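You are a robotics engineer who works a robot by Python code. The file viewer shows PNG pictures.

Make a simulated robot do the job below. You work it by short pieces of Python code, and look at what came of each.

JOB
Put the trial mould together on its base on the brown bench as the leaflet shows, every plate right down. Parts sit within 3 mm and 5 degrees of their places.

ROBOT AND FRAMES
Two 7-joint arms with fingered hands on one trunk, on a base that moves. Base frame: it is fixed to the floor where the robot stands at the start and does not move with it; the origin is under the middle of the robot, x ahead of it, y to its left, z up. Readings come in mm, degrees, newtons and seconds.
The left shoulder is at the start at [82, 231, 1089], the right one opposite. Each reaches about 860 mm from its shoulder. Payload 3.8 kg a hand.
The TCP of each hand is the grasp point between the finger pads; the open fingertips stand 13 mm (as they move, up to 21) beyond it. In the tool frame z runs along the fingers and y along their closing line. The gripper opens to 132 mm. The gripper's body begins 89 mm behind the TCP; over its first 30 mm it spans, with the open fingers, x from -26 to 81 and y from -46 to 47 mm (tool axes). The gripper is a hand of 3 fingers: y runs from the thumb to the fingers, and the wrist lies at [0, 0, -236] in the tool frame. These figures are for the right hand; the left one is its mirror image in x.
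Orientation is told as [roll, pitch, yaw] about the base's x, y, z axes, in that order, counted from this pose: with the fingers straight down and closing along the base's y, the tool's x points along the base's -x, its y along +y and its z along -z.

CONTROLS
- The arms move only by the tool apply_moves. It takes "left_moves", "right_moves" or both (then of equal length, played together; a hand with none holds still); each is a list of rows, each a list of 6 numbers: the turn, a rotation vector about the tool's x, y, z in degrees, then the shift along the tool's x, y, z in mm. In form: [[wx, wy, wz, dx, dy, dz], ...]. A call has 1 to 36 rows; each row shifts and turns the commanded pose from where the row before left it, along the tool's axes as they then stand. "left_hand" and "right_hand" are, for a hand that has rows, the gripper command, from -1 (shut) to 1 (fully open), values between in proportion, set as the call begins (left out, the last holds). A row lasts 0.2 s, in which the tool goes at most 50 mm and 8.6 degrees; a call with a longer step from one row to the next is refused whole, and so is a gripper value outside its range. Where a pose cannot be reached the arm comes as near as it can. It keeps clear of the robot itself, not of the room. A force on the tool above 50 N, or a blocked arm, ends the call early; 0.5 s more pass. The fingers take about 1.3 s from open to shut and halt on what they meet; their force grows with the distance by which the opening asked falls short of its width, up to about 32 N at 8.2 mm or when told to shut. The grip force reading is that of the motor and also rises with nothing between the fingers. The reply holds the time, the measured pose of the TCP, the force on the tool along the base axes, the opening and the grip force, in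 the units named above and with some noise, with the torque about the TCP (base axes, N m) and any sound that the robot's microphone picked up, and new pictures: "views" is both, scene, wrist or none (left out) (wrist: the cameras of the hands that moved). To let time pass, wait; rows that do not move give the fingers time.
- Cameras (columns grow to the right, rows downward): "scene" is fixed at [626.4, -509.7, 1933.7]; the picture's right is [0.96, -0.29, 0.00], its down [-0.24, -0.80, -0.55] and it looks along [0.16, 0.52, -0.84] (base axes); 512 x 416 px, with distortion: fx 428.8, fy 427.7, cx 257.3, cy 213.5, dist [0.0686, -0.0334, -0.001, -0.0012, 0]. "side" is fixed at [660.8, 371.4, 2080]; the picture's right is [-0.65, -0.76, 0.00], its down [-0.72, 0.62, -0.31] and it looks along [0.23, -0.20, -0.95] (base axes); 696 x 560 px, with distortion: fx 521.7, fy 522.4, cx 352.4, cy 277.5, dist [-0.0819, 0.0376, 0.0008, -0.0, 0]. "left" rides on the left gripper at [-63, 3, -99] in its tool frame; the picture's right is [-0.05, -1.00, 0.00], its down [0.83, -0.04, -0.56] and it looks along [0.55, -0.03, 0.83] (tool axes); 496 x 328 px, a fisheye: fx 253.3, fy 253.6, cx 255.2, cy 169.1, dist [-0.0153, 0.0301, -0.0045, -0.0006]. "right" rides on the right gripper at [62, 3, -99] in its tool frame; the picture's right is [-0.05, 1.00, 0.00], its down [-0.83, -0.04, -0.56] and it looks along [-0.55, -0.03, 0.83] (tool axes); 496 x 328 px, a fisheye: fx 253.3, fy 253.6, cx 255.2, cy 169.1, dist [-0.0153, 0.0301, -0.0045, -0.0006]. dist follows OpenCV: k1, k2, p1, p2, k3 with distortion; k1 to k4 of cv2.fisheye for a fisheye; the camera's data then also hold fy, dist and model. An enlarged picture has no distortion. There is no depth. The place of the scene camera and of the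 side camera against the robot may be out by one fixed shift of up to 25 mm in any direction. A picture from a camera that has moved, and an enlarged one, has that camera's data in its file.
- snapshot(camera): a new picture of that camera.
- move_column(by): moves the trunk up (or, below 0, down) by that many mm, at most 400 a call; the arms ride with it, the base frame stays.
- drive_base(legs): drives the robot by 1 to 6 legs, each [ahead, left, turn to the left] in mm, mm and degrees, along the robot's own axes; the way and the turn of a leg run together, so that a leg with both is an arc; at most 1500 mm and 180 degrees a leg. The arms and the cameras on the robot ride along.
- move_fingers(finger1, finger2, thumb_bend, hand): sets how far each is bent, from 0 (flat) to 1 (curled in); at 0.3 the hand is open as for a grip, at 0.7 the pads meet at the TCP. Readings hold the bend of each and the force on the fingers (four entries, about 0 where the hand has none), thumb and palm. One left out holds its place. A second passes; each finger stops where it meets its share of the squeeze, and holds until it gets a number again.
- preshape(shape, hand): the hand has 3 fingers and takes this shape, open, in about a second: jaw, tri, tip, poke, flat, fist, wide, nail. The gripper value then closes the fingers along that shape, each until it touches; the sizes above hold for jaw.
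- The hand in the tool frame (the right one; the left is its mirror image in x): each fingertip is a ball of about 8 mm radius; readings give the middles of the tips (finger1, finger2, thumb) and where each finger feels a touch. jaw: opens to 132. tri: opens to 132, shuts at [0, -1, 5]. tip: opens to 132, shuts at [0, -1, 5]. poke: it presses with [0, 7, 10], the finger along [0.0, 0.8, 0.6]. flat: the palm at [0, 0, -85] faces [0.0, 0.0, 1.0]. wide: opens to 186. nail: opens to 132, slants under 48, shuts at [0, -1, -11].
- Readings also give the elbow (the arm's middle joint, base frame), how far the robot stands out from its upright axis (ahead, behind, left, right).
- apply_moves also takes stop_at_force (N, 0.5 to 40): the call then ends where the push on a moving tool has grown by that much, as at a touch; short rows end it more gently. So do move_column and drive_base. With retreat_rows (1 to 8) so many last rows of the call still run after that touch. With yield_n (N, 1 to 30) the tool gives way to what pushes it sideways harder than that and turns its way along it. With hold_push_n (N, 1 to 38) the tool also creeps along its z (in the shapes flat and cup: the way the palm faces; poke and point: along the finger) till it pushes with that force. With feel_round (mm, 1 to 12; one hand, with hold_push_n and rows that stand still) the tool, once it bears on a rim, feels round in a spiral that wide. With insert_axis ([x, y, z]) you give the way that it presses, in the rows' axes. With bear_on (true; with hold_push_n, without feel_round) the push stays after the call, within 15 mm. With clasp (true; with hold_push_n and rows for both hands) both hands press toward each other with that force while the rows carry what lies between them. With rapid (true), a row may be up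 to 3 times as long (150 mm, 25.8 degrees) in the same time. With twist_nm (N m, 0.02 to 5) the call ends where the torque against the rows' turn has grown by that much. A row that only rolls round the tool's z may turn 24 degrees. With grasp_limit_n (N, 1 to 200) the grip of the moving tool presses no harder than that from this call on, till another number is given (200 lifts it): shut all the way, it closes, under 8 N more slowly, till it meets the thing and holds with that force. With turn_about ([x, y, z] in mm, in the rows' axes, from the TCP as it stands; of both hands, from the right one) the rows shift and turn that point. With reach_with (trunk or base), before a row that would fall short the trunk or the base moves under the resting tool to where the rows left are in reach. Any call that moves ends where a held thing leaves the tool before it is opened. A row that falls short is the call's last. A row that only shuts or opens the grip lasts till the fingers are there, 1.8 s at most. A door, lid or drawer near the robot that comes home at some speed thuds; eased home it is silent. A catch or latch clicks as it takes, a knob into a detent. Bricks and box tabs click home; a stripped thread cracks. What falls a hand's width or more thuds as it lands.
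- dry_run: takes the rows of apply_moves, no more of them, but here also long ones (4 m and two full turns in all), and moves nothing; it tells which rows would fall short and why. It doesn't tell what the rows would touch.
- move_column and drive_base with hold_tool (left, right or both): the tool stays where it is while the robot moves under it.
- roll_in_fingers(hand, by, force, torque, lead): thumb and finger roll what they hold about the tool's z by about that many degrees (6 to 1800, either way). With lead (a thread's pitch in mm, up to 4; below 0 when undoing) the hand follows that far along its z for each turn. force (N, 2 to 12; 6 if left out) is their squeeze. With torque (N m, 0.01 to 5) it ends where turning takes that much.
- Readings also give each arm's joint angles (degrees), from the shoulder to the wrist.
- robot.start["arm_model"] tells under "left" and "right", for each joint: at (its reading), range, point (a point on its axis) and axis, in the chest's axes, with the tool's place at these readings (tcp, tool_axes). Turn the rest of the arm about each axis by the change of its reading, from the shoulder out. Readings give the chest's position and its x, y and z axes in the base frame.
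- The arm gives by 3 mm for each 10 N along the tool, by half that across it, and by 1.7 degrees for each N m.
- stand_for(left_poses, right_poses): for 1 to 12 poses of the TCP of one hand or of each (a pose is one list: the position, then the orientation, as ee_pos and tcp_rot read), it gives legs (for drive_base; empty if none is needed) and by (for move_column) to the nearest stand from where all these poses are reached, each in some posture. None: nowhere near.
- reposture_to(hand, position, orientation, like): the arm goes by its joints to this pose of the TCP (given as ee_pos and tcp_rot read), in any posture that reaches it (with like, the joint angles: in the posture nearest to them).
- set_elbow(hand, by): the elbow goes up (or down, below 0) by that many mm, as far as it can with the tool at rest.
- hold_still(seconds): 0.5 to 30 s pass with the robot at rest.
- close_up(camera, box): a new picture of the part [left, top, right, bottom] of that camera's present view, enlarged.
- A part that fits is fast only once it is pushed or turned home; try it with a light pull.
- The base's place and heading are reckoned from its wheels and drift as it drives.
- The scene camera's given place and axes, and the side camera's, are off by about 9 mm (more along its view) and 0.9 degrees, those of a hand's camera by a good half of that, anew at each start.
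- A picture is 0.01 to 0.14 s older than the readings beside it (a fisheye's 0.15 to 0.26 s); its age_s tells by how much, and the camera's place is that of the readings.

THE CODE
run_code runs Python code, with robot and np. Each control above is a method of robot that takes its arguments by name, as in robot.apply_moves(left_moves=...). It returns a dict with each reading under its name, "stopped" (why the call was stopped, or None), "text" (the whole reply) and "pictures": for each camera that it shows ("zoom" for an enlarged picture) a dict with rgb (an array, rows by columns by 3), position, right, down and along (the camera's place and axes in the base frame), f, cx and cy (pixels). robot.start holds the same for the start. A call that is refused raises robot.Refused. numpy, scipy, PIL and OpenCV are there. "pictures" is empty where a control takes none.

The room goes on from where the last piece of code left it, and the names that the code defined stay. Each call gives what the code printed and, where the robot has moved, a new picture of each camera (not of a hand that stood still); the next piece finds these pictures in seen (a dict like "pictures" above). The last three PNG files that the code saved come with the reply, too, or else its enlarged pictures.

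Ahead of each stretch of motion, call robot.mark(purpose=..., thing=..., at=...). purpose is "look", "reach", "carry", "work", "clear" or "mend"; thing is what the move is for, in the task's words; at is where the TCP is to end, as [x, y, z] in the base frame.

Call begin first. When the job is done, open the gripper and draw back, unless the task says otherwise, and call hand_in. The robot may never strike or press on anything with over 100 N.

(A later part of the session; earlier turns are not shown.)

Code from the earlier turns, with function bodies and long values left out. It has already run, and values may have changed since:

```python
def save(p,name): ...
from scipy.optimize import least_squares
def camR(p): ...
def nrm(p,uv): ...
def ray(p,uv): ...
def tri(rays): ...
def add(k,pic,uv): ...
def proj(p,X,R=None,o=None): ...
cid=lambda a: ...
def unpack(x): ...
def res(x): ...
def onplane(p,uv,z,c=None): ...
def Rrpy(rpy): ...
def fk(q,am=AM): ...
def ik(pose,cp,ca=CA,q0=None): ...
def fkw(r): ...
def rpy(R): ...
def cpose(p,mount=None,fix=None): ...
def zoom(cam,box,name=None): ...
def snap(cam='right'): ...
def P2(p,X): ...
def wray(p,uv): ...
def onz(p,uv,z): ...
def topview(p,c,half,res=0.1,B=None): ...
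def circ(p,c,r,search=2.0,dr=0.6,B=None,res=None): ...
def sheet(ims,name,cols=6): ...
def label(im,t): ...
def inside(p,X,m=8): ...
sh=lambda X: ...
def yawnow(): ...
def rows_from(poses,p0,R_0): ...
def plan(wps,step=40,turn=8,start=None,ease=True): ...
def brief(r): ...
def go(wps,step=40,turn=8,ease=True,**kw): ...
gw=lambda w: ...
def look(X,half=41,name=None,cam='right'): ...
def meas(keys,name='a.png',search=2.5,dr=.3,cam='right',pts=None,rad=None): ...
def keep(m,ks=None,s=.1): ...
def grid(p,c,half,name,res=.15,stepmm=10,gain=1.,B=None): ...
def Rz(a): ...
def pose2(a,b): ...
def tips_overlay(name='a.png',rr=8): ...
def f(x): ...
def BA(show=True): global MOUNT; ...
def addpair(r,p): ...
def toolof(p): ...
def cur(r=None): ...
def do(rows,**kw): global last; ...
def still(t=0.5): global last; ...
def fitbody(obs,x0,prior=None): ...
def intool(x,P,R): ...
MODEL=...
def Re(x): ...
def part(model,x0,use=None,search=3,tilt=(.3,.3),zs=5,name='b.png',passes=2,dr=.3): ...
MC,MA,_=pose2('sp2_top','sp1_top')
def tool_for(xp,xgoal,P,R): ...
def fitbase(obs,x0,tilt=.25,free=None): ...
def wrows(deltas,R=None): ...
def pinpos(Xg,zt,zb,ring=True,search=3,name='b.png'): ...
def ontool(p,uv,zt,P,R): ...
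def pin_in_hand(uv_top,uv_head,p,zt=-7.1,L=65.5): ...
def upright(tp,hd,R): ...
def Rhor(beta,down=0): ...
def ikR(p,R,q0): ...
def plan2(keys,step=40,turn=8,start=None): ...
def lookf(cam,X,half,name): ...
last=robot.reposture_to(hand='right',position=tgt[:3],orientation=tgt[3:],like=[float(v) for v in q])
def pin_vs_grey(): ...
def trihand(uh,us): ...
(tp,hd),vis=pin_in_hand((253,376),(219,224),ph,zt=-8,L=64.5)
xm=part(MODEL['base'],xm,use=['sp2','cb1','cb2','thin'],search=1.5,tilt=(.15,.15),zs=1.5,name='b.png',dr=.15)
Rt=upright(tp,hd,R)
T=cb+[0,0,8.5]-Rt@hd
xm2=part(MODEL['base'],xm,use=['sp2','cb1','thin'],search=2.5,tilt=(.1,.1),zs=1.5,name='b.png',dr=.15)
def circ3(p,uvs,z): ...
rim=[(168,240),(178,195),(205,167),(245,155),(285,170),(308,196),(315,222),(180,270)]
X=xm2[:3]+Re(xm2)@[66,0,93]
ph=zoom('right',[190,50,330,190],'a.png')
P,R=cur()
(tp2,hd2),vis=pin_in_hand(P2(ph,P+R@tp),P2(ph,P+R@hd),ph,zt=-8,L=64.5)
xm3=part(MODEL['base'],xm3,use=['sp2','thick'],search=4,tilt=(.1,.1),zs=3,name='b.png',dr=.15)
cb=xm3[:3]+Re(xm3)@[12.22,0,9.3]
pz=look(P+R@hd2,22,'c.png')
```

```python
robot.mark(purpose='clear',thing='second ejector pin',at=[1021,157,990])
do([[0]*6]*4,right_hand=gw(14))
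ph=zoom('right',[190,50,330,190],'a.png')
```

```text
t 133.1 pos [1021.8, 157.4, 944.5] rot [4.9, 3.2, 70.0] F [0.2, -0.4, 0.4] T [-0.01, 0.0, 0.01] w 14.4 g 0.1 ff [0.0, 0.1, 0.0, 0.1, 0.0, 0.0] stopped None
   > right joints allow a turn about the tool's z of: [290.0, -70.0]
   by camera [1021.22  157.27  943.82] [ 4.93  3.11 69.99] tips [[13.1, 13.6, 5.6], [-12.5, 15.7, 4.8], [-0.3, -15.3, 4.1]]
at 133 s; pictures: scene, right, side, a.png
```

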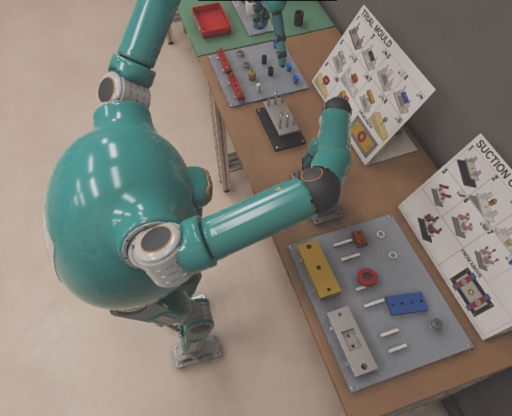

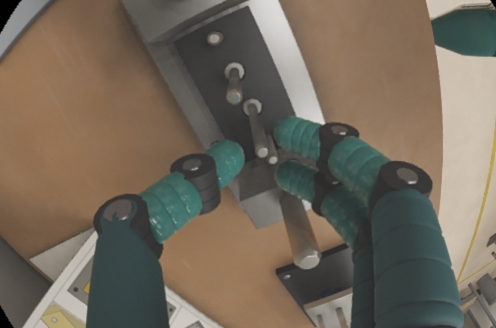

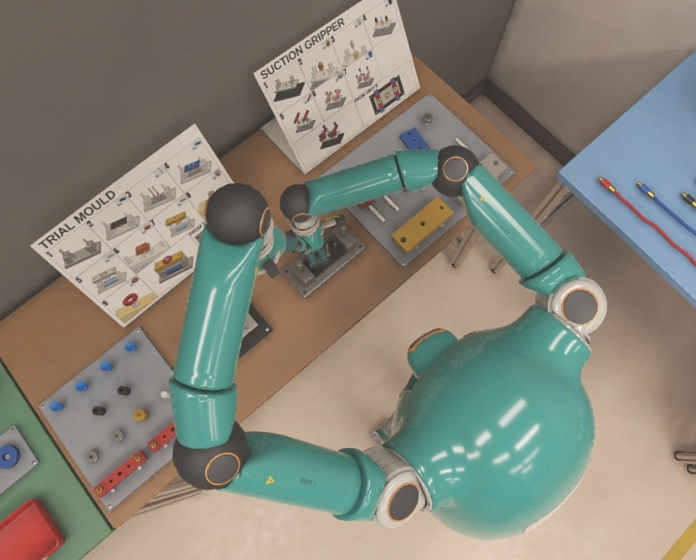

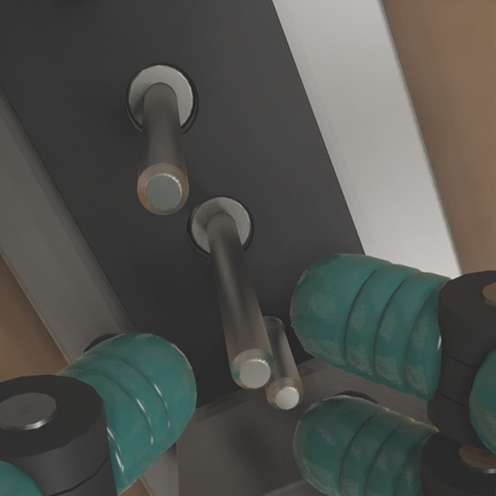

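```python
P,R=cur();BC,BA_,_=pose2('bl1','bl4');print(BC,BA_)
do(wrows([[0,0,8],[0,0,18],[0,0,20]],R))
robot.mark(purpose='reach',thing='blue plate',at=[BC[0],BC[1],882])
rows=plan([[1045,130,1000,3,2,64],[1100,-150,985,0,0,8],[BC[0],BC[1],925,0,0,BA_]],step=45,start=(P+[0,0,46],R))
do(rows,right_hand=gw(100),grasp_limit_n=200)
last=robot.preshape(shape='jaw',hand='right')
do([[0,0,0,0,0,10],[0,0,0,0,0,10]]+[[0]*6]*4,right_hand=gw(62))
xb=part(MODEL['blue'],[BC[0],BC[1],BC[2],0,0,BA_],search=3.5);P,R=cur();print(R.T@(xb[:3]-P))
ph=zoom('right',[160,20,360,230],'a.png')
ps=lookf('side',np.array([1019,138,920]),30,'c.png')
```

```text
[1109.95 -256.14  880.4 ] -9.579116083190682
t 134.2 pos [1020.8, 157.7, 988.9] rot [4.9, 3.2, 70.0] F [0.0, -1.1, 0.0] T [-0.01, 0.01, 0.01] w 14.4 g 0.1 ff [0.0, 0.0, 0.1, 0.0, 0.0, 0.0] stopped None
   > right joints allow a turn about the tool's z of: [290.0, -70.0]
   by camera [1019.66  157.47  989.05] [ 4.93  3.19 70.11] tips [[13.1, 13.6, 5.6], [-12.5, 15.7, 4.8], [-0.3, -15.3, 4.1]]
t 137.0 pos [1110.5, -256.7, 925.8] rot [-0.4, -0.1, -9.6] F [0.1, -0.1, -0.1] T [-0.04, -0.01, -0.01] w 98.9 g 0.0 ff [0.0, 0.1, 0.0, 0.1, 0.0, 0.0] stopped None
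   > right joints allow a turn about the tool's z of: [250.0, -100.0]
   by camera [1108.3  -255.45  926.75] [-0.28 -0.09 -9.79] tips [[12.4, 58.4, 5.2], [-12.3, 58.0, 4.8], [0.1, -59.0, 4.0]]
t 139.6 pos [1107.9, -255.3, 906.2] rot [-0.5, -0.1, -9.5] F [-0.4, 0.8, 0.5] T [0.0, -0.02, 0.04] w 56.8 g 0.0 ff [0.1, 0.1, 0.1, 0.0, 0.0, 0.0] stopped None
   > right joints allow a turn about the tool's z of: [250.0, -100.0]
   by camera [1109.47 -255.7   905.02] [-0.4  -0.05 -9.57] tips [[11.8, 34.2, 5.1], [-12.1, 33.8, 4.9], [-0.2, -38.9, 4.5]]
part [1109.71 -255.06  879.14   -0.     -0.05   -9.55] res [0.01 0.   0.02 0.01]
[-0.11  0.86 25.87]
at 140 s; pictures: scene, right, side, b.png, a.png, c.png
```

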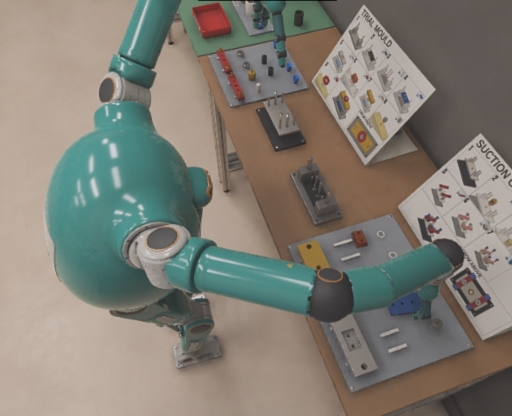

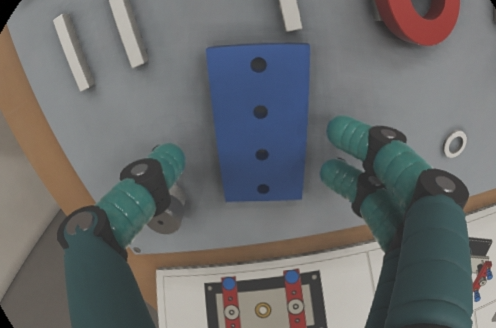

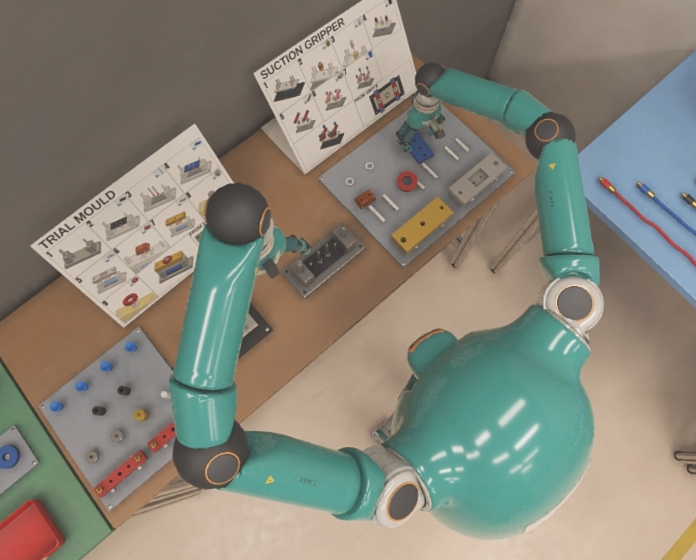

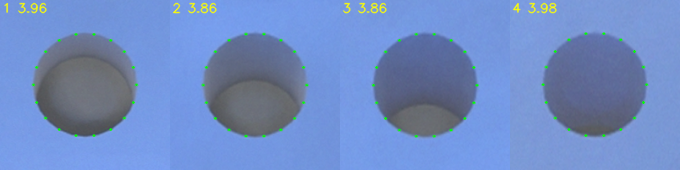

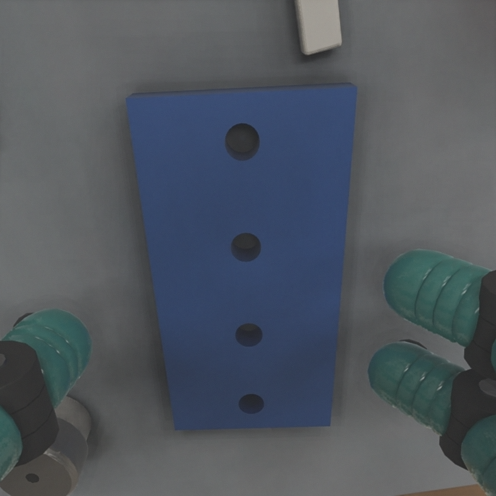

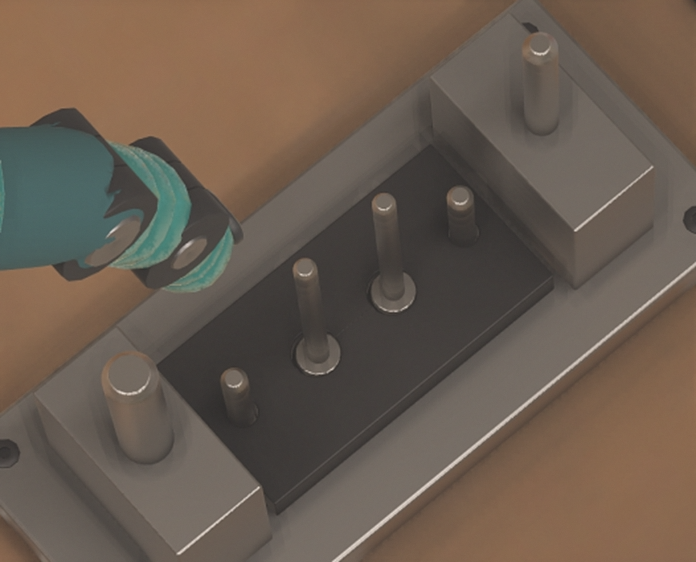

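```python
pc=lookf('scene',np.array([1019,138,920]),26,'b.png');psM=ps;pcM=pc
t=R.T@(xb[:3]-P)
do([[0.3*0,0,0,t[0],t[1]+1,10],[0,0,0,0,0,8]],right_hand=gw(57))
do([[0,0,0,0,0,2.5]]*3,stop_at_force=3);print(last.get('right_touch'))
do([[0]*6]*3,hold_push_n=3);print(last.get('right_touch'))
ph=zoom('right',[160,30,360,240],'a.png')
```

```text
t 140.5 pos [1109.3, -253.4, 887.4] rot [-0.5, -0.2, -9.5] F [-0.4, -0.2, 0.7] T [0.0, -0.03, 0.0] w 56.8 g 0.0 ff [0.0, 0.1, 0.1, 0.0, 0.1, 0.1] stopped None
   > right joints allow a turn about the tool's z of: [250.0, -100.0]
   by camera [1108.61 -252.59  887.68] [-0.41 -0.02 -9.54] tips [[12.0, 35.5, 5.9], [-12.3, 37.8, 5.3], [-0.1, -37.7, 4.0]]
t 141.9 pos [1110.4, -254.3, 882.5] rot [-0.5, -0.1, -9.5] F [0.2, 0.5, 0.4] T [0.01, 0.01, -0.01] w 56.9 g 0.0 ff [0.1, 0.3, 0.0, 0.0, 0.1, 0.0] stopped stopped in row 3 (right hand): the force on the tool changed by as much as was asked; the commanded pose now lies on the row's line, as far along as the tool got
   > right joints allow a turn about the tool's z of: [250.0, -100.0]
   > stopped in row 3 (right hand): the force on the tool changed by as much as was asked; the commanded pose now lies on the row's line, as far along as the tool got
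   by camera [1109.14 -253.3   885.09] [-0.32 -0.03 -9.6 ] tips [[12.0, 35.5, 5.9], [-11.1, 37.0, 5.0], [-0.1, -37.7, 4.0]]
None
t 142.8 pos [1110.4, -254.2, 882.5] rot [-0.3, 0.0, -9.5] F [-1.0, 1.0, 4.9] T [0.19, -0.01, 0.0] w 56.5 g 0.2 ff [3.1, 2.0, 0.1, 0.0, 0.0, 0.1] stopped None
   > right joints allow a turn about the tool's z of: [250.0, -100.0]
   by camera [1108.71 -253.52  882.81] [-0.21 -0.15 -9.49] tips [[12.0, 35.5, 5.9], [-11.1, 37.0, 5.0], [-0.1, -37.7, 4.0]]
[[12.0, 37.0, 14.7], [-10.7, 36.4, 14.3], None]
at 143 s; pictures: scene, right, side, b.png, a.png
```

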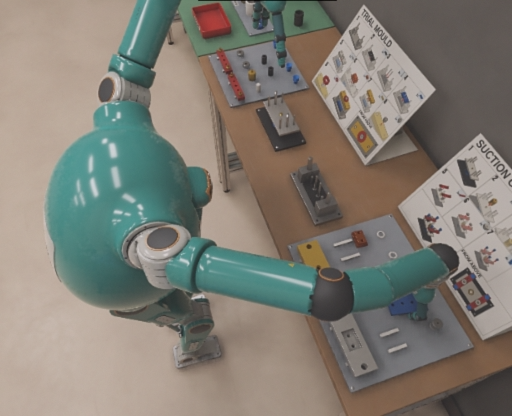

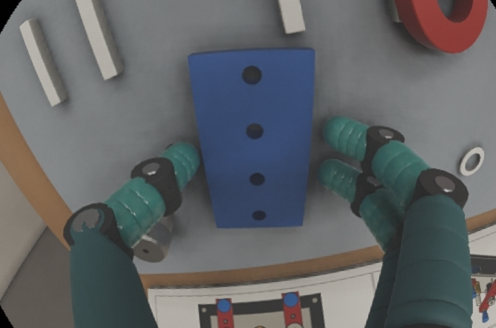

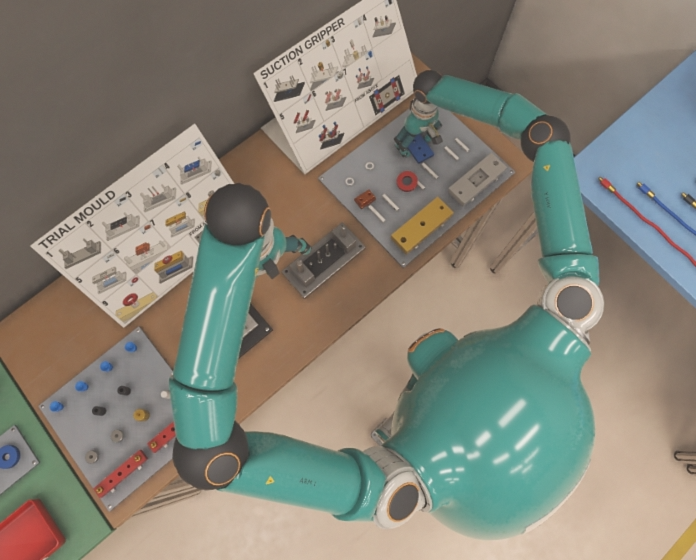

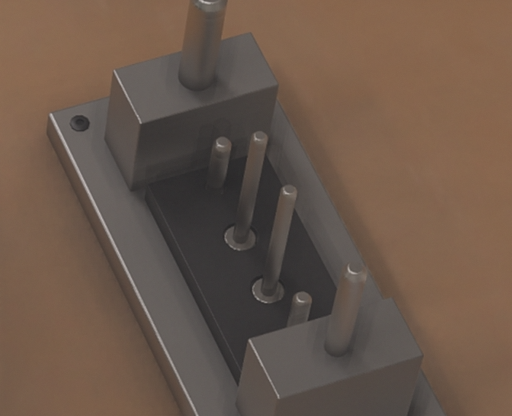

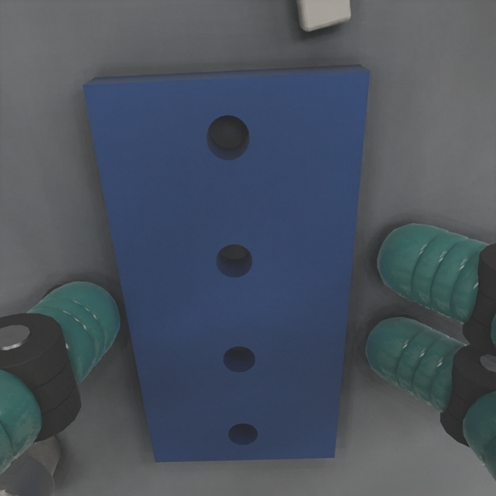

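```python
P,R=cur();xb=part(MODEL['blue'],[P[0],P[1],879.3,0,0,BA_],search=3.5);t=R.T@(xb[:3]-P);print(t)
do([[-1.6,0,0,t[0],t[1]*.6,0]]+[[0]*6]*3,hold_push_n=3);print(last.get('right_touch'))
do([[0]*6]*5,right_hand=-1,grasp_limit_n=7,hold_push_n=3);print(last.get('right_touch'))
P,R=cur();xb=part(MODEL['blue'],[P[0],P[1],879.3,0,0,BA_],search=3.5);t=R.T@(xb[:3]-P);print(t)
ph=zoom('right',[160,30,360,240],'a.png')
```

```text
part [1108.1  -255.42  880.65   -0.     -0.09   -9.49] res [0.01 0.03 0.02 0.01]
[ 0.29 -1.97  2.18]
t 143.8 pos [1109.6, -255.6, 882.5] rot [1.3, 0.0, -9.7] F [0.4, -0.3, 3.1] T [-0.14, 0.08, 0.02] w 56.5 g 0.1 ff [0.0, 0.0, 0.0, 0.0, 2.9, 0.1] stopped None
   > right joints allow a turn about the tool's z of: [250.0, -100.0]
   by camera [1107.99 -255.37  883.68] [ 1.36 -0.08 -9.71] tips [[11.8, 37.7, 5.6], [-12.3, 36.9, 4.8], [-0.1, -37.7, 4.0]]
[None, None, [0.0, -40.6, 14.2]]
t 145.8 pos [1109.4, -255.4, 882.6] rot [1.2, 0.0, -9.6] F [0.4, 0.0, 3.7] T [-0.17, 0.05, -0.02] w 46.1 g 6.4 ff [3.5, 2.5, 0.0, 0.0, 9.9, 0.1] stopped None
   > right joints allow a turn about the tool's z of: [250.0, -100.0]
   by camera [1107.83 -255.26  883.81] [ 1.29 -0.11 -9.67] tips [[11.8, 29.6, 5.6], [-11.5, 30.7, 5.0], [-0.2, -33.2, 5.0]]
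[[10.6, 22.8, 6.7], [-11.3, 24.1, 6.1], [0.1, -30.2, 9.6]]
part [1107.57 -256.85  881.35   -0.     -0.04   -9.02] res [0.01 0.01 0.01 0.01]
[-0.01 -1.66  2.43]
at 146 s; pictures: scene, right, side, b.png, a.png
```

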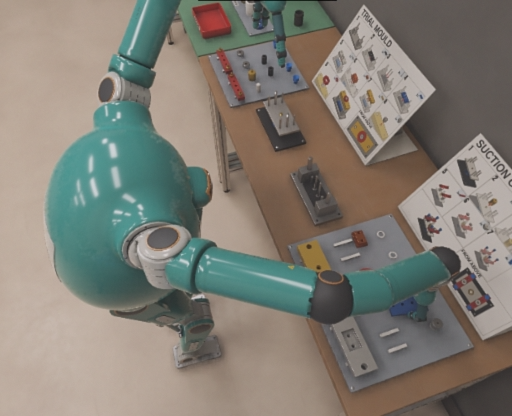

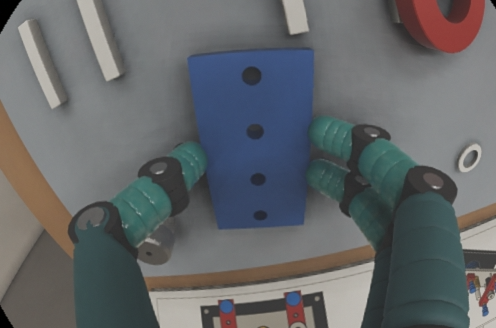

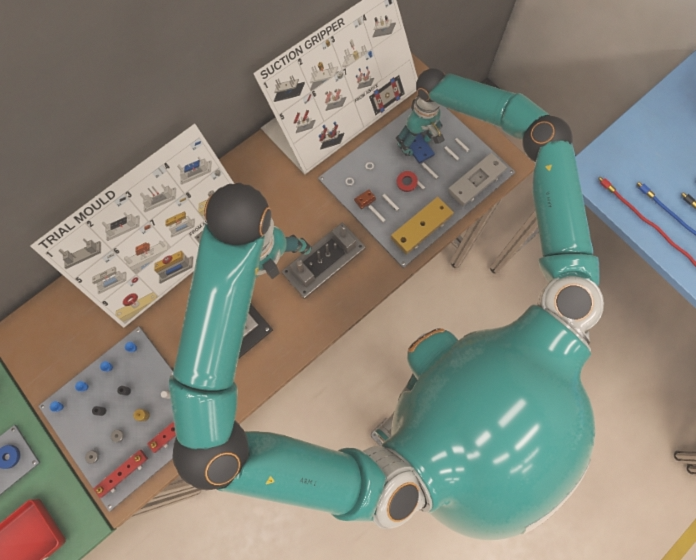

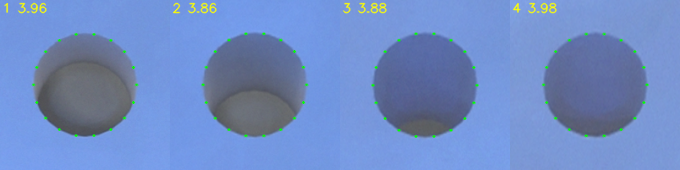

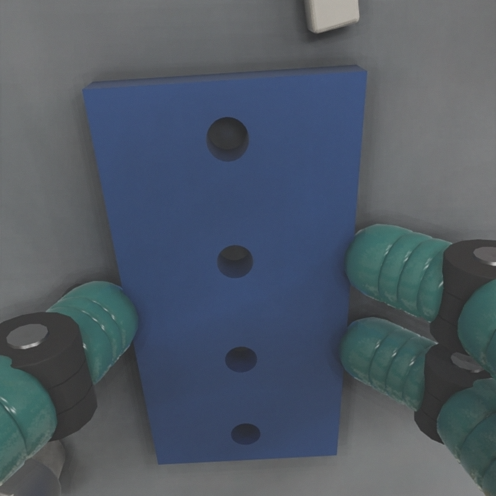

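```python
robot.mark(purpose='carry',thing='blue plate',at=[1019,138,903])
do([[0]*6]*2,grasp_limit_n=13)
do([[0,0,0,0,0,-4],[0,0,0,0,0,-8]]+[[0]*6]*3);print(last.get('right_touch'),last.get('right_mean force'))
P,R=cur();xb=part(MODEL['blue'],[P[0],P[1],P[2]-2.4,0,0,BA_],tilt=(.5,3),search=3.5);t=R.T@(xb[:3]-P);print(t)
ph=zoom('right',[160,30,360,240],'a.png')
```

```text
t 146.4 pos [1109.4, -255.6, 882.4] rot [1.2, 0.0, -9.6] F [-0.4, -0.7, 4.7] T [-0.11, 0.02, 0.0] w 45.3 g 12.5 ff [6.4, 5.5, 0.0, 0.1, 15.2, 0.0] stopped None
   > right joints allow a turn about the tool's z of: [250.0, -100.0]
   by camera [1107.82 -255.41  883.61] [ 1.26 -0.11 -9.66] tips [[11.8, 29.6, 5.6], [-11.5, 30.7, 5.0], [0.0, -32.2, 4.2]]
t 147.5 pos [1109.6, -256.5, 893.2] rot [1.5, 0.0, -9.6] F [-0.2, -0.7, -1.3] T [0.0, -0.03, 0.0] w 41.9 g 12.9 ff [6.1, 5.4, 0.0, 0.0, 9.8, 0.0] stopped None
   > right joints allow a turn about the tool's z of: [250.0, -100.0]
   by camera [1107.77 -255.86  894.42] [ 1.51 -0.03 -9.56] tips [[11.9, 26.7, 5.0], [-12.3, 26.2, 5.0], [0.2, -29.5, 2.8]]
[[8.1, 26.1, 13.7], [-10.7, 27.3, 13.2], [-0.2, -23.3, 3.7]] [-0.18, -0.16, -1.04]
part [1107.94 -253.69  889.25    0.      0.25   -8.33] res [0.03 0.09 0.06 0.01]
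[0.2  2.02 5.23]
at 148 s; pictures: scene, right, side, b.png, a.png
```

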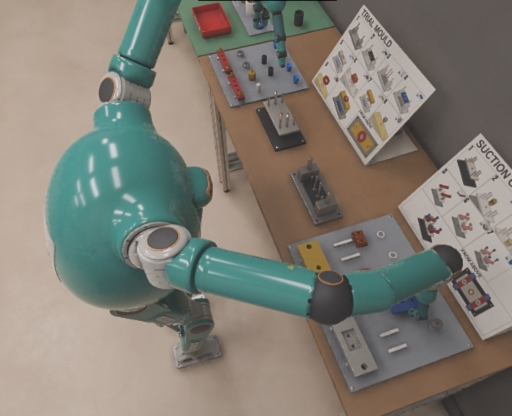

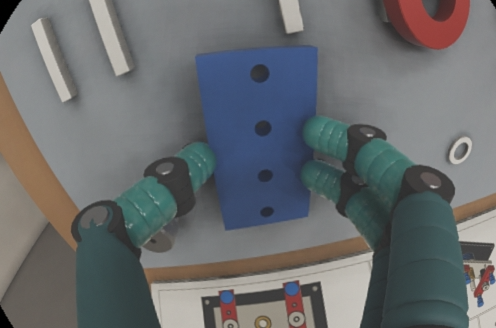

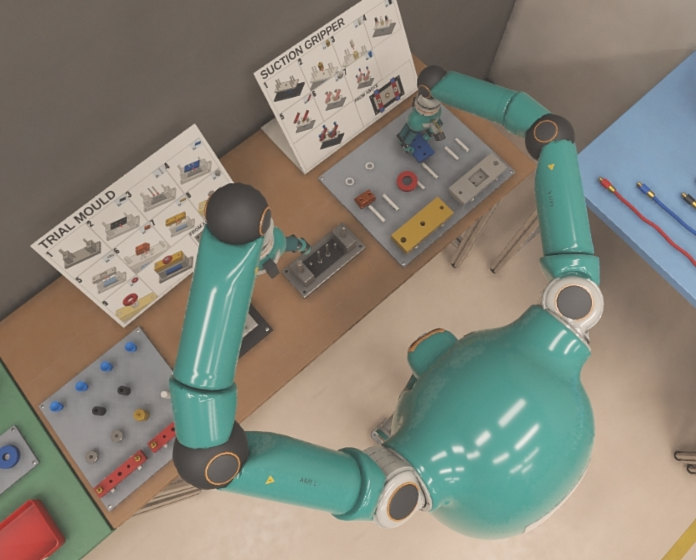

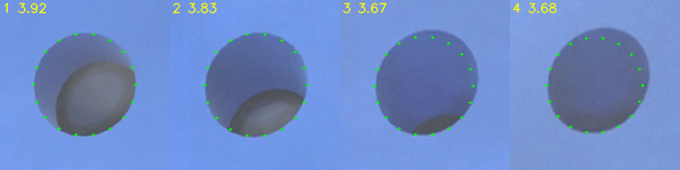

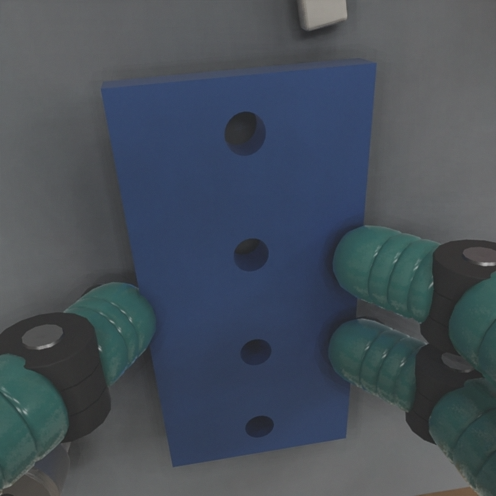

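```python
oh=[(ph,(-47.5,-25,0),(102,87)),(ph,(-47.5,25,0),(375,62)),(ph,(47.5,25,0),(346,437)),(ph,(47.5,-25,0),(173,466)),(ph,(-38,0,0),(245,133.5)),(ph,(-13,0,0),(251,255)),(ph,(13,0,0),(256,352)),(ph,(38,0,0),(259.5,426))]
x=fitbody(oh,xb);Rb=Re(x);print(R.T@(x[:3]-P))
for l in ((0,-25,0),(0,25,0),(0,-25,-10),(0,25,-10)): print(l,x[:3]+Rb@l,R.T@(x[:3]+Rb@l-P))
ps=lookf('side',x[:3],22,'b.png');pc=lookf('scene',x[:3],20,'c.png')
```

```text
pose [1107.65 -253.71  889.42   -8.27   -0.61   -8.53] res [0.4  0.34 0.12 0.19 0.28 0.34 0.15 0.14]
[0.48 1.97 5.05]
(0, -25, 0) [1103.94 -278.17  893.02] [  0.07 -22.67   0.81]
(0, 25, 0) [1111.36 -229.25  885.83] [ 0.89 26.6   9.3 ]
(0, -25, -10) [1103.83 -279.6   883.12] [ -0.05 -24.36  10.67]
(0, 25, -10) [1111.25 -230.68  875.93] [ 0.77 24.91 19.15]
at 148 s; pictures: b.png, c.png
```

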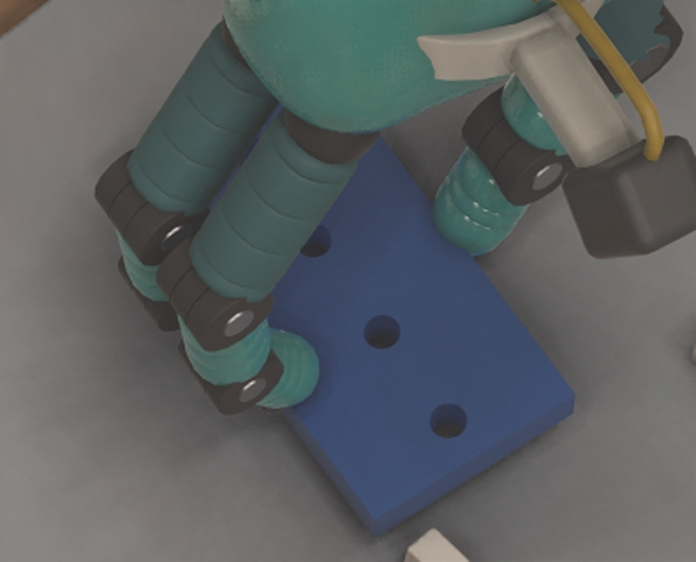

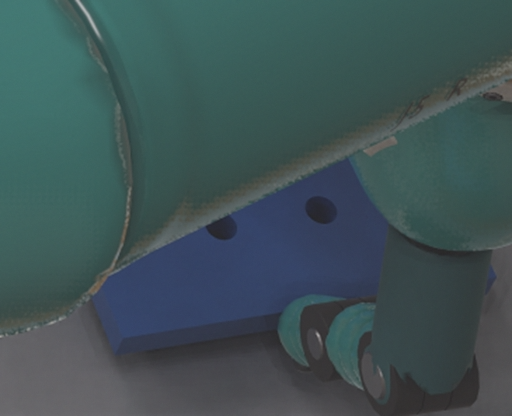

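```python
goal=np.array([1038,-330.3,895,0,0,.9]);T,Rt=tool_for(x,goal,P,R)
mid=np.array([x[0]-8,x[1]-9,897,0,0,-7]);T1,R1=tool_for(x,mid,P,R)
robot.mark(purpose='mend',thing='blue plate',at=list(T-[0,0,5]))
do(plan2([(T1,R1),(T,Rt)],step=14,turn=3)+[[0]*6]*3);print(last.get('right_touch'),last.get('right_mean force'))
ph=zoom('right',[160,10,360,240],'a.png');ps=lookf('side',goal[:3],24,'b.png')
```

```text
t 150.4 pos [1039.0, -333.7, 899.5] rot [9.5, 0.9, -0.3] F [0.7, -0.6, -0.9] T [0.02, -0.02, 0.01] w 41.9 g 13.0 ff [5.7, 5.2, 0.1, 0.0, 9.9, 0.0] stopped None
   > right joints allow a turn about the tool's z of: [270.0, -80.0]
   by camera [1039.77 -332.44  898.57] [ 9.65  0.89 -0.12] tips [[11.9, 26.7, 5.0], [-12.3, 26.2, 5.0], [0.2, -29.5, 2.8]]
[[7.9, 25.7, 14.0], [-11.4, 27.1, 13.5], [0.6, -23.1, 4.1]] [0.45, 0.16, -1.18]
at 150 s; pictures: scene, right, side, a.png, b.png
```

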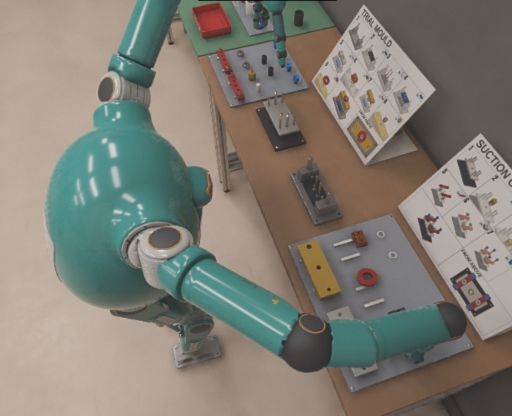

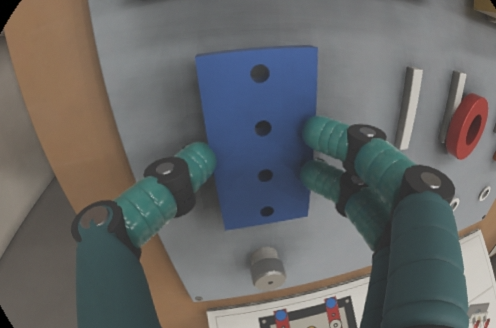

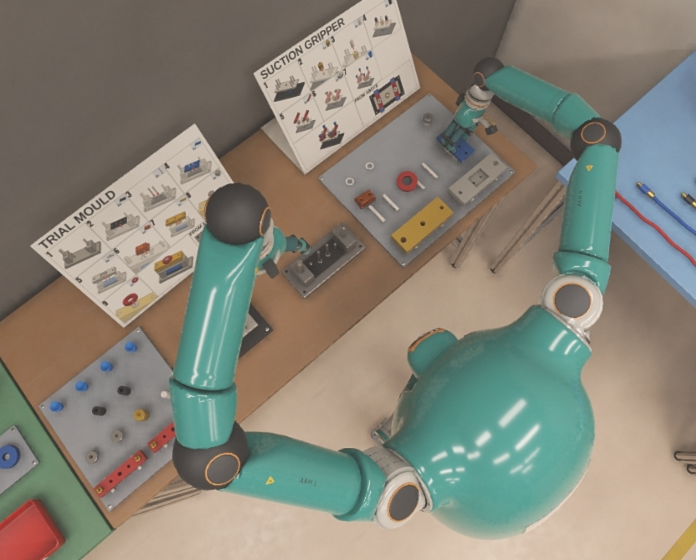

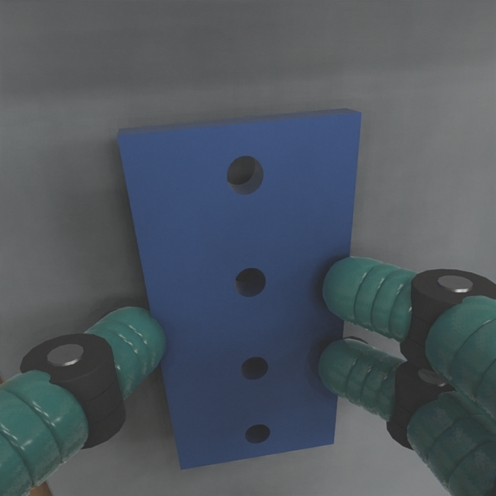

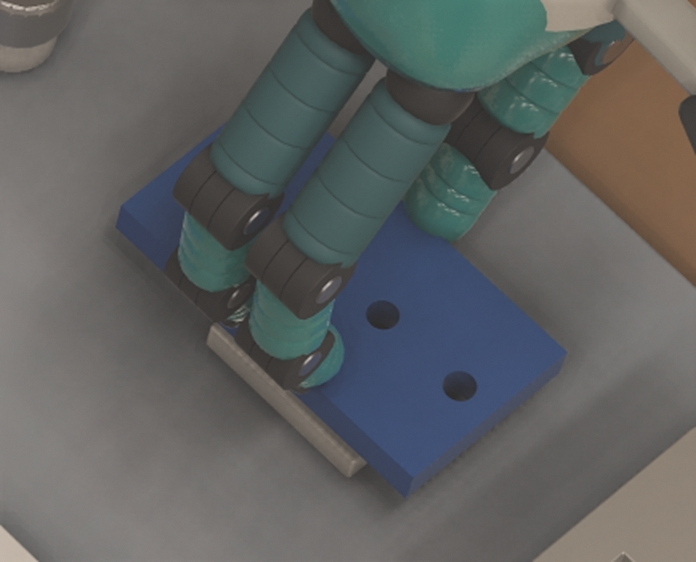

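```python
Q=[onz(ps,u,894) for u in ((566,352),(413,475),(122,207),(460,386),(383,315))];print(np.array(Q))
yc=(Q[0][1]+Q[1][1])/2+0.7;print(yc);dy=-330.3-yc
P,R=cur()
do(wrows([[0,dy,-2],[0,0,-2],[0,0,-2],[0,0,-1.5]],R),stop_at_force=2.5)
do([[0]*6]*2,right_hand=gw(62))
P,R=cur()
ph=zoom('right',[160,10,360,240],'a.png');ps=lookf('side',goal[:3],24,'b.png')
```

```text
[[ 992.87 -356.52  894.  ]
 [ 992.53 -307.21  894.  ]
 [1086.85 -304.33  894.  ]
 [1002.23 -331.58  894.  ]
 [1027.09 -330.94  894.  ]]
-331.1645737660975
t 152.0 pos [1040.5, -332.1, 893.8] rot [9.6, 0.9, -0.3] F [0.7, -0.2, -0.4] T [0.06, -0.02, 0.01] w 41.9 g 13.3 ff [5.5, 5.9, 0.0, 0.0, 10.0, 0.1] stopped stopped in row 4 (right hand): the force on the tool changed by as much as was asked; the commanded pose now lies on the row's line, as far along as the tool got
   > right joints allow a turn about the tool's z of: [270.0, -80.0]
   > stopped in row 4 (right hand): the force on the tool changed by as much as was asked; the commanded pose now lies on the row's line, as far along as the tool got
   by camera [1038.66 -331.18  892.64] [ 9.77  0.84 -0.17] tips [[11.9, 26.7, 5.0], [-12.3, 26.2, 5.0], [0.2, -29.5, 2.8]]
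t 153.5 pos [1040.5, -332.1, 893.7] rot [9.5, 0.9, -0.3] F [0.5, 1.1, -0.9] T [-0.01, -0.01, 0.0] w 62.1 g 0.1 ff [0.1, 0.1, 0.0, 0.1, 0.1, 0.1] stopped None
   > right joints allow a turn about the tool's z of: [270.0, -80.0]
   by camera [1038.68 -331.16  892.59] [ 9.72  0.89 -0.16] tips [[11.8, 37.9, 4.8], [-11.3, 38.5, 4.9], [-0.2, -39.7, 3.7]]
at 153 s; pictures: scene, right, side, a.png, b.png
```

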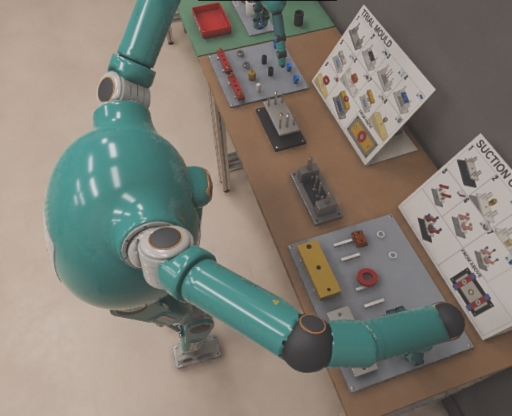

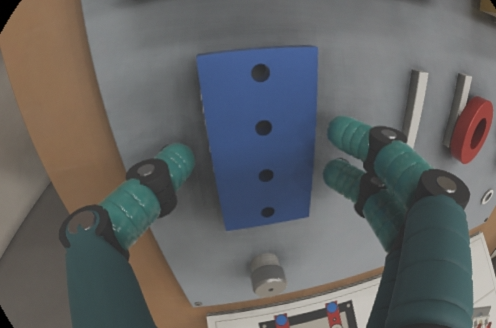

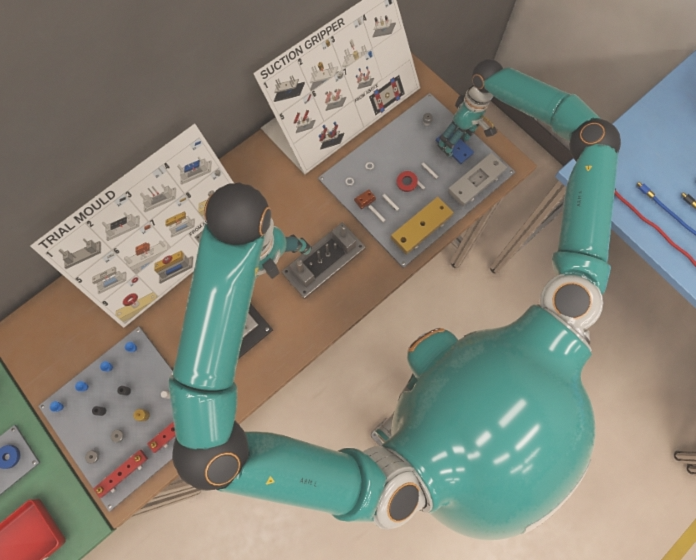

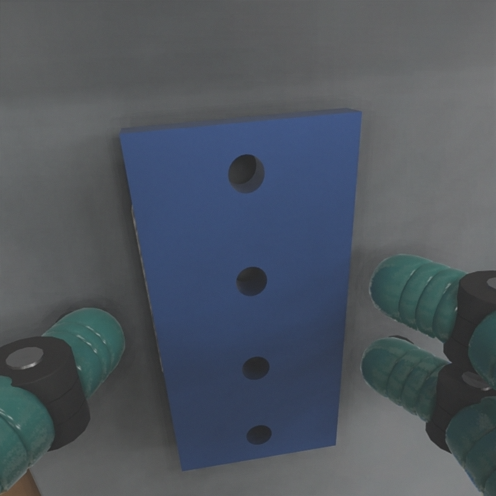

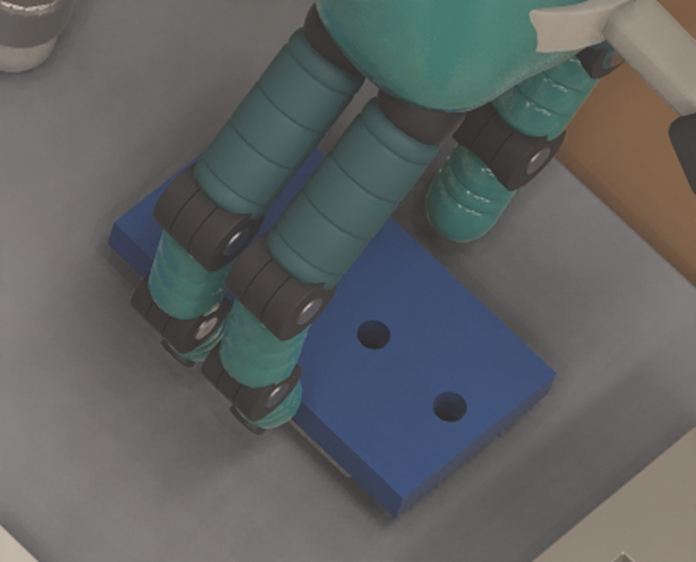

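```python
xb=part(MODEL['blue'],[1039,-329,888.5,0,0,1],search=3.5)
robot.mark(purpose='reach',thing='blue plate',at=list(xb[:3]))
T=xb[:3]+[0,.6,-.7]
do(plan2([(T,Rrpy([0.5,0,xb[5]]))],step=4,turn=4)+[[0]*6])
do([[0]*6]*3,right_hand=-1,grasp_limit_n=7);print(last.get('right_touch'))
P,R=cur();xb=part(MODEL['blue'],[P[0],P[1],P[2],0,0,1],search=3.5,tilt=(.5,3));t=R.T@(xb[:3]-P);print(t)
ph=zoom('right',[160,30,360,240],'a.png')
```

```text
part [1038.26 -328.07  887.96   -0.      0.06    0.77] res [0.02 0.02 0.02 0.02]
t 154.6 pos [1039.9, -329.2, 888.5] rot [0.2, -0.2, 0.7] F [0.4, 0.2, 0.6] T [0.03, -0.04, -0.01] w 62.3 g 0.0 ff [0.1, 0.1, 0.0, 0.1, 0.0, 0.0] stopped None
   > right joints allow a turn about the tool's z of: [260.0, -90.0]
   by camera [1036.93 -327.52  888.6 ] [ 0.31 -0.26  0.65] tips [[12.6, 38.8, 4.5], [-11.3, 38.5, 4.9], [0.0, -41.1, 3.9]]
t 156.2 pos [1040.0, -328.9, 888.2] rot [0.3, -0.2, 0.7] F [0.1, -0.2, -1.2] T [0.01, -0.01, 0.0] w 46.2 g 7.1 ff [3.1, 3.2, 0.1, 0.0, 6.2, 0.0] stopped None
   > right joints allow a turn about the tool's z of: [260.0, -90.0]
   by camera [1037.08 -327.26  888.36] [ 0.38 -0.23  0.7 ] tips [[11.6, 30.7, 5.0], [-11.1, 31.6, 5.9], [0.0, -30.8, 3.6]]
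[[11.7, 25.1, 5.1], [-11.8, 24.9, 5.5], [-0.4, -25.4, 3.6]]
part [1037.54 -327.9   888.76   -0.      0.02    0.87] res [0.   0.01 0.01 0.  ]
[-0.46 -0.64 -0.4 ]
at 156 s; pictures: scene, right, side, b.png, a.png
```

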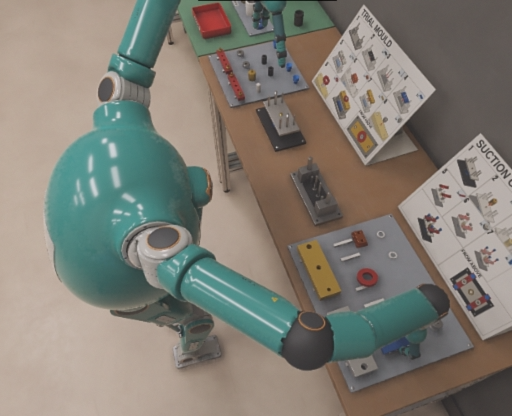

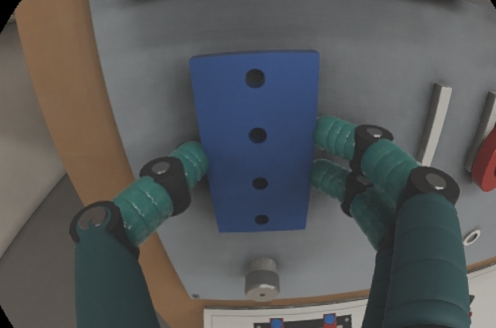

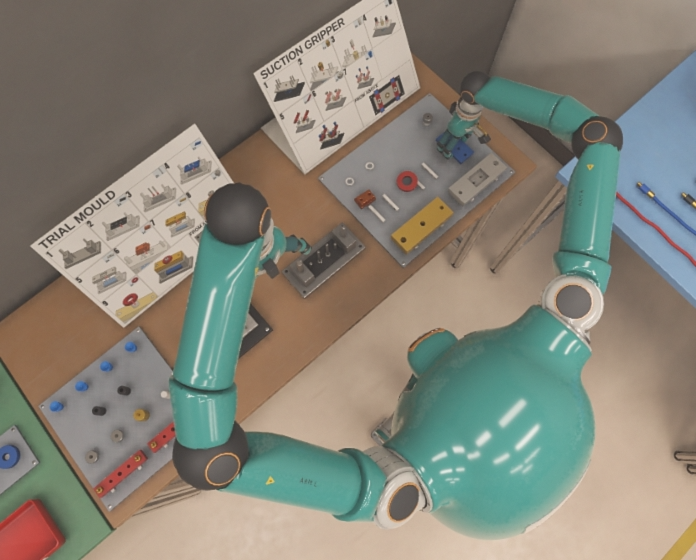

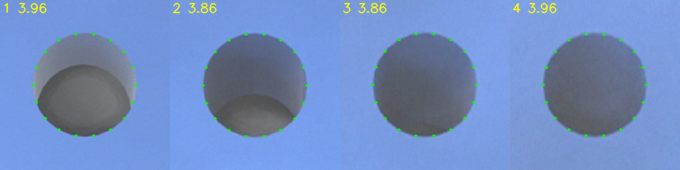

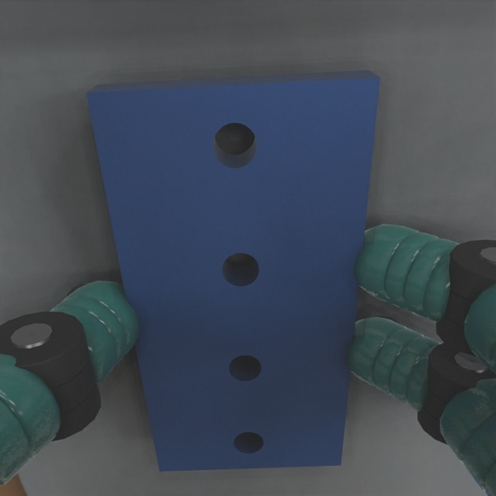

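```python
EP={}
for k,us,uc in (('e1',(385,202),(289,190)),('e2',(305,267),(259,137)),('sp2',(460,195),(302,298)),('sp1',(234,377),(222,144)),('thin',(540,46),(355,270)),('h1',(393,292),(268,290)),('h2',(318,354),(240,237))):
    X,e=tri([wray(psM,us),wray(pcM,uc)]);EP[k]=X;print(k,X,np.round(e,2),Rz(MA).T@(X-[MC[0],MC[1],877.5]))
robot.mark(purpose='carry',thing='blue plate',at=[1019,138,903])
P,R=cur()
rows=plan([[P[0],P[1]+2,925,0,0,2],[1040,-230,990,0,0,25],[1030,40,1015,0,0,82],[MC[0],MC[1],992,0,0,MA]],step=42)
do(rows+[[0]*6]*3,grasp_limit_n=13);print(last['right_touch'])
P,R=cur();xb=part(MODEL['blue'],[P[0],P[1],P[2]+.4,0,0,MA],search=3.5,tilt=(.5,3),name='c.png');t=R.T@(xb[:3]-P);print(t)
ph=zoom('right',[150,0,370,280],'a.png')
```

```text
e1 [1020.38  123.85  950.29] [0.1 0.1] [-14.3    0.01  72.79]
e2 [1019.7   150.04  949.86] [0.18 0.18] [11.9   0.28 72.36]
sp2 [1020.84  100.04  914.04] [0.2 0.2] [-38.11  -0.08  36.54]
sp1 [1019.79  175.81  913.67] [0.3 0.3] [37.67 -0.23 36.17]
thin [1021.42   72.07  969.05] [0.03 0.03] [-66.09  -0.21  91.55]
h1 [1020.52  124.41  885.94] [0.24 0.24] [-13.74  -0.14   8.44]
h2 [1019.66  150.47  886.4 ] [0.19 0.19] [12.33  0.31  8.9 ]
t 159.9 pos [1022.0, 137.7, 991.1] rot [0.3, -0.4, 91.0] F [-0.5, -0.4, -1.2] T [0.02, -0.01, 0.04] w 44.3 g 13.6 ff [6.2, 5.9, 0.0, 0.0, 12.0, 0.2] stopped None
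   > right joints allow a turn about the tool's z of: [310.0, -60.0]
   by camera [1023.02  137.17  991.92] [ 0.34 -0.46 90.89] tips [[11.6, 30.7, 5.0], [-11.1, 31.6, 5.9], [0.3, -31.8, 4.1]]
[[11.3, 25.6, 4.4], [-11.9, 24.6, 5.2], [-0.1, -25.1, 4.6]]
part [1023.25  137.84  992.07   -0.      0.03   91.04] res [0.01 0.01 0.01 0.01]
[-0.66 -0.24 -0.15]
at 160 s; pictures: scene, right, side, c.png, a.png
```

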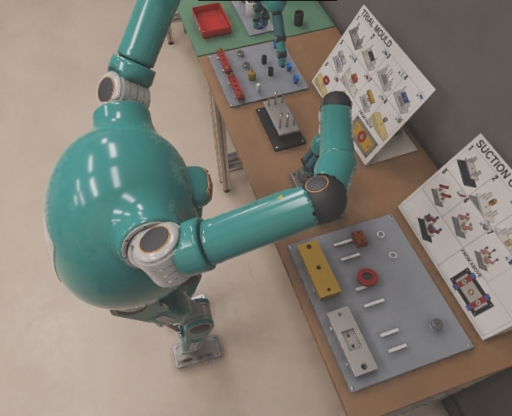

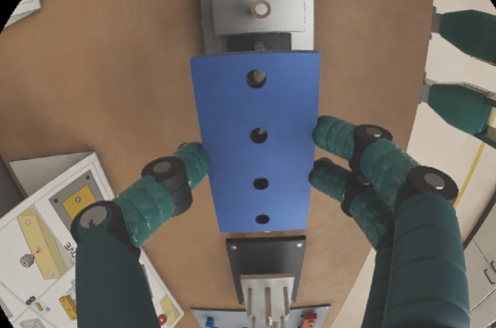

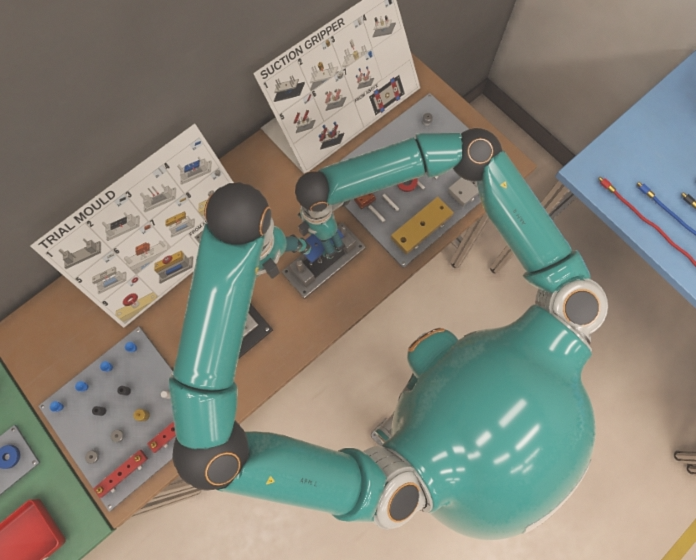

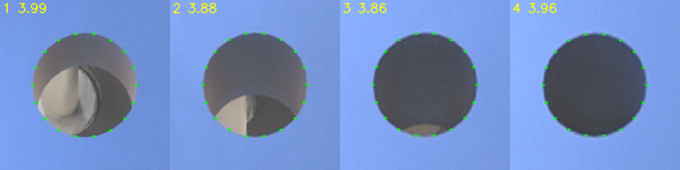

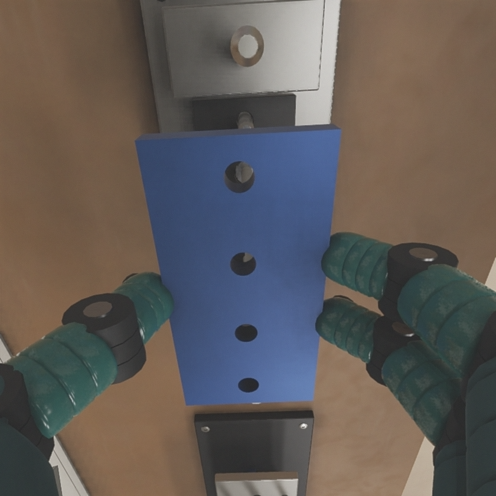

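```python
MODEL['base']['thin']=((-66,0,92.2),2.45);MODEL['base']['thick']=((66,0,92.2),4.9)
pr=zoom('right',[200,0,320,70],'a.png')
xm=part(MODEL['base'],[1020,138,877.5,0,0,MA],use=['thin'],search=4,tilt=(.1,.1),zs=.3,name='b.png',dr=.15);xm[5]=MA
pk=look(xm[:3]+Re(xm)@[66,0,92.2],25,'c.png')
for l in ((-52.1,-28.5,42.6),(-52.1,28.5,42.6),(-79,-28.5,42.6),(-79,28.5,42.6)): print(P2(pr,xm[:3]+Re(xm)@l))
print(P2(pk,xm[:3]+Re(xm)@[66,0,92.2]))
```

```text
part [1018.11  138.04  877.5     0.     -0.     92.33] res [0.]
[ 86.54 262.88]
[427.8  244.84]
[61.83 55.18]
[443.59  32.72]
[245.85 242.17]
at 160 s; pictures: a.png, b.png, c.png
```

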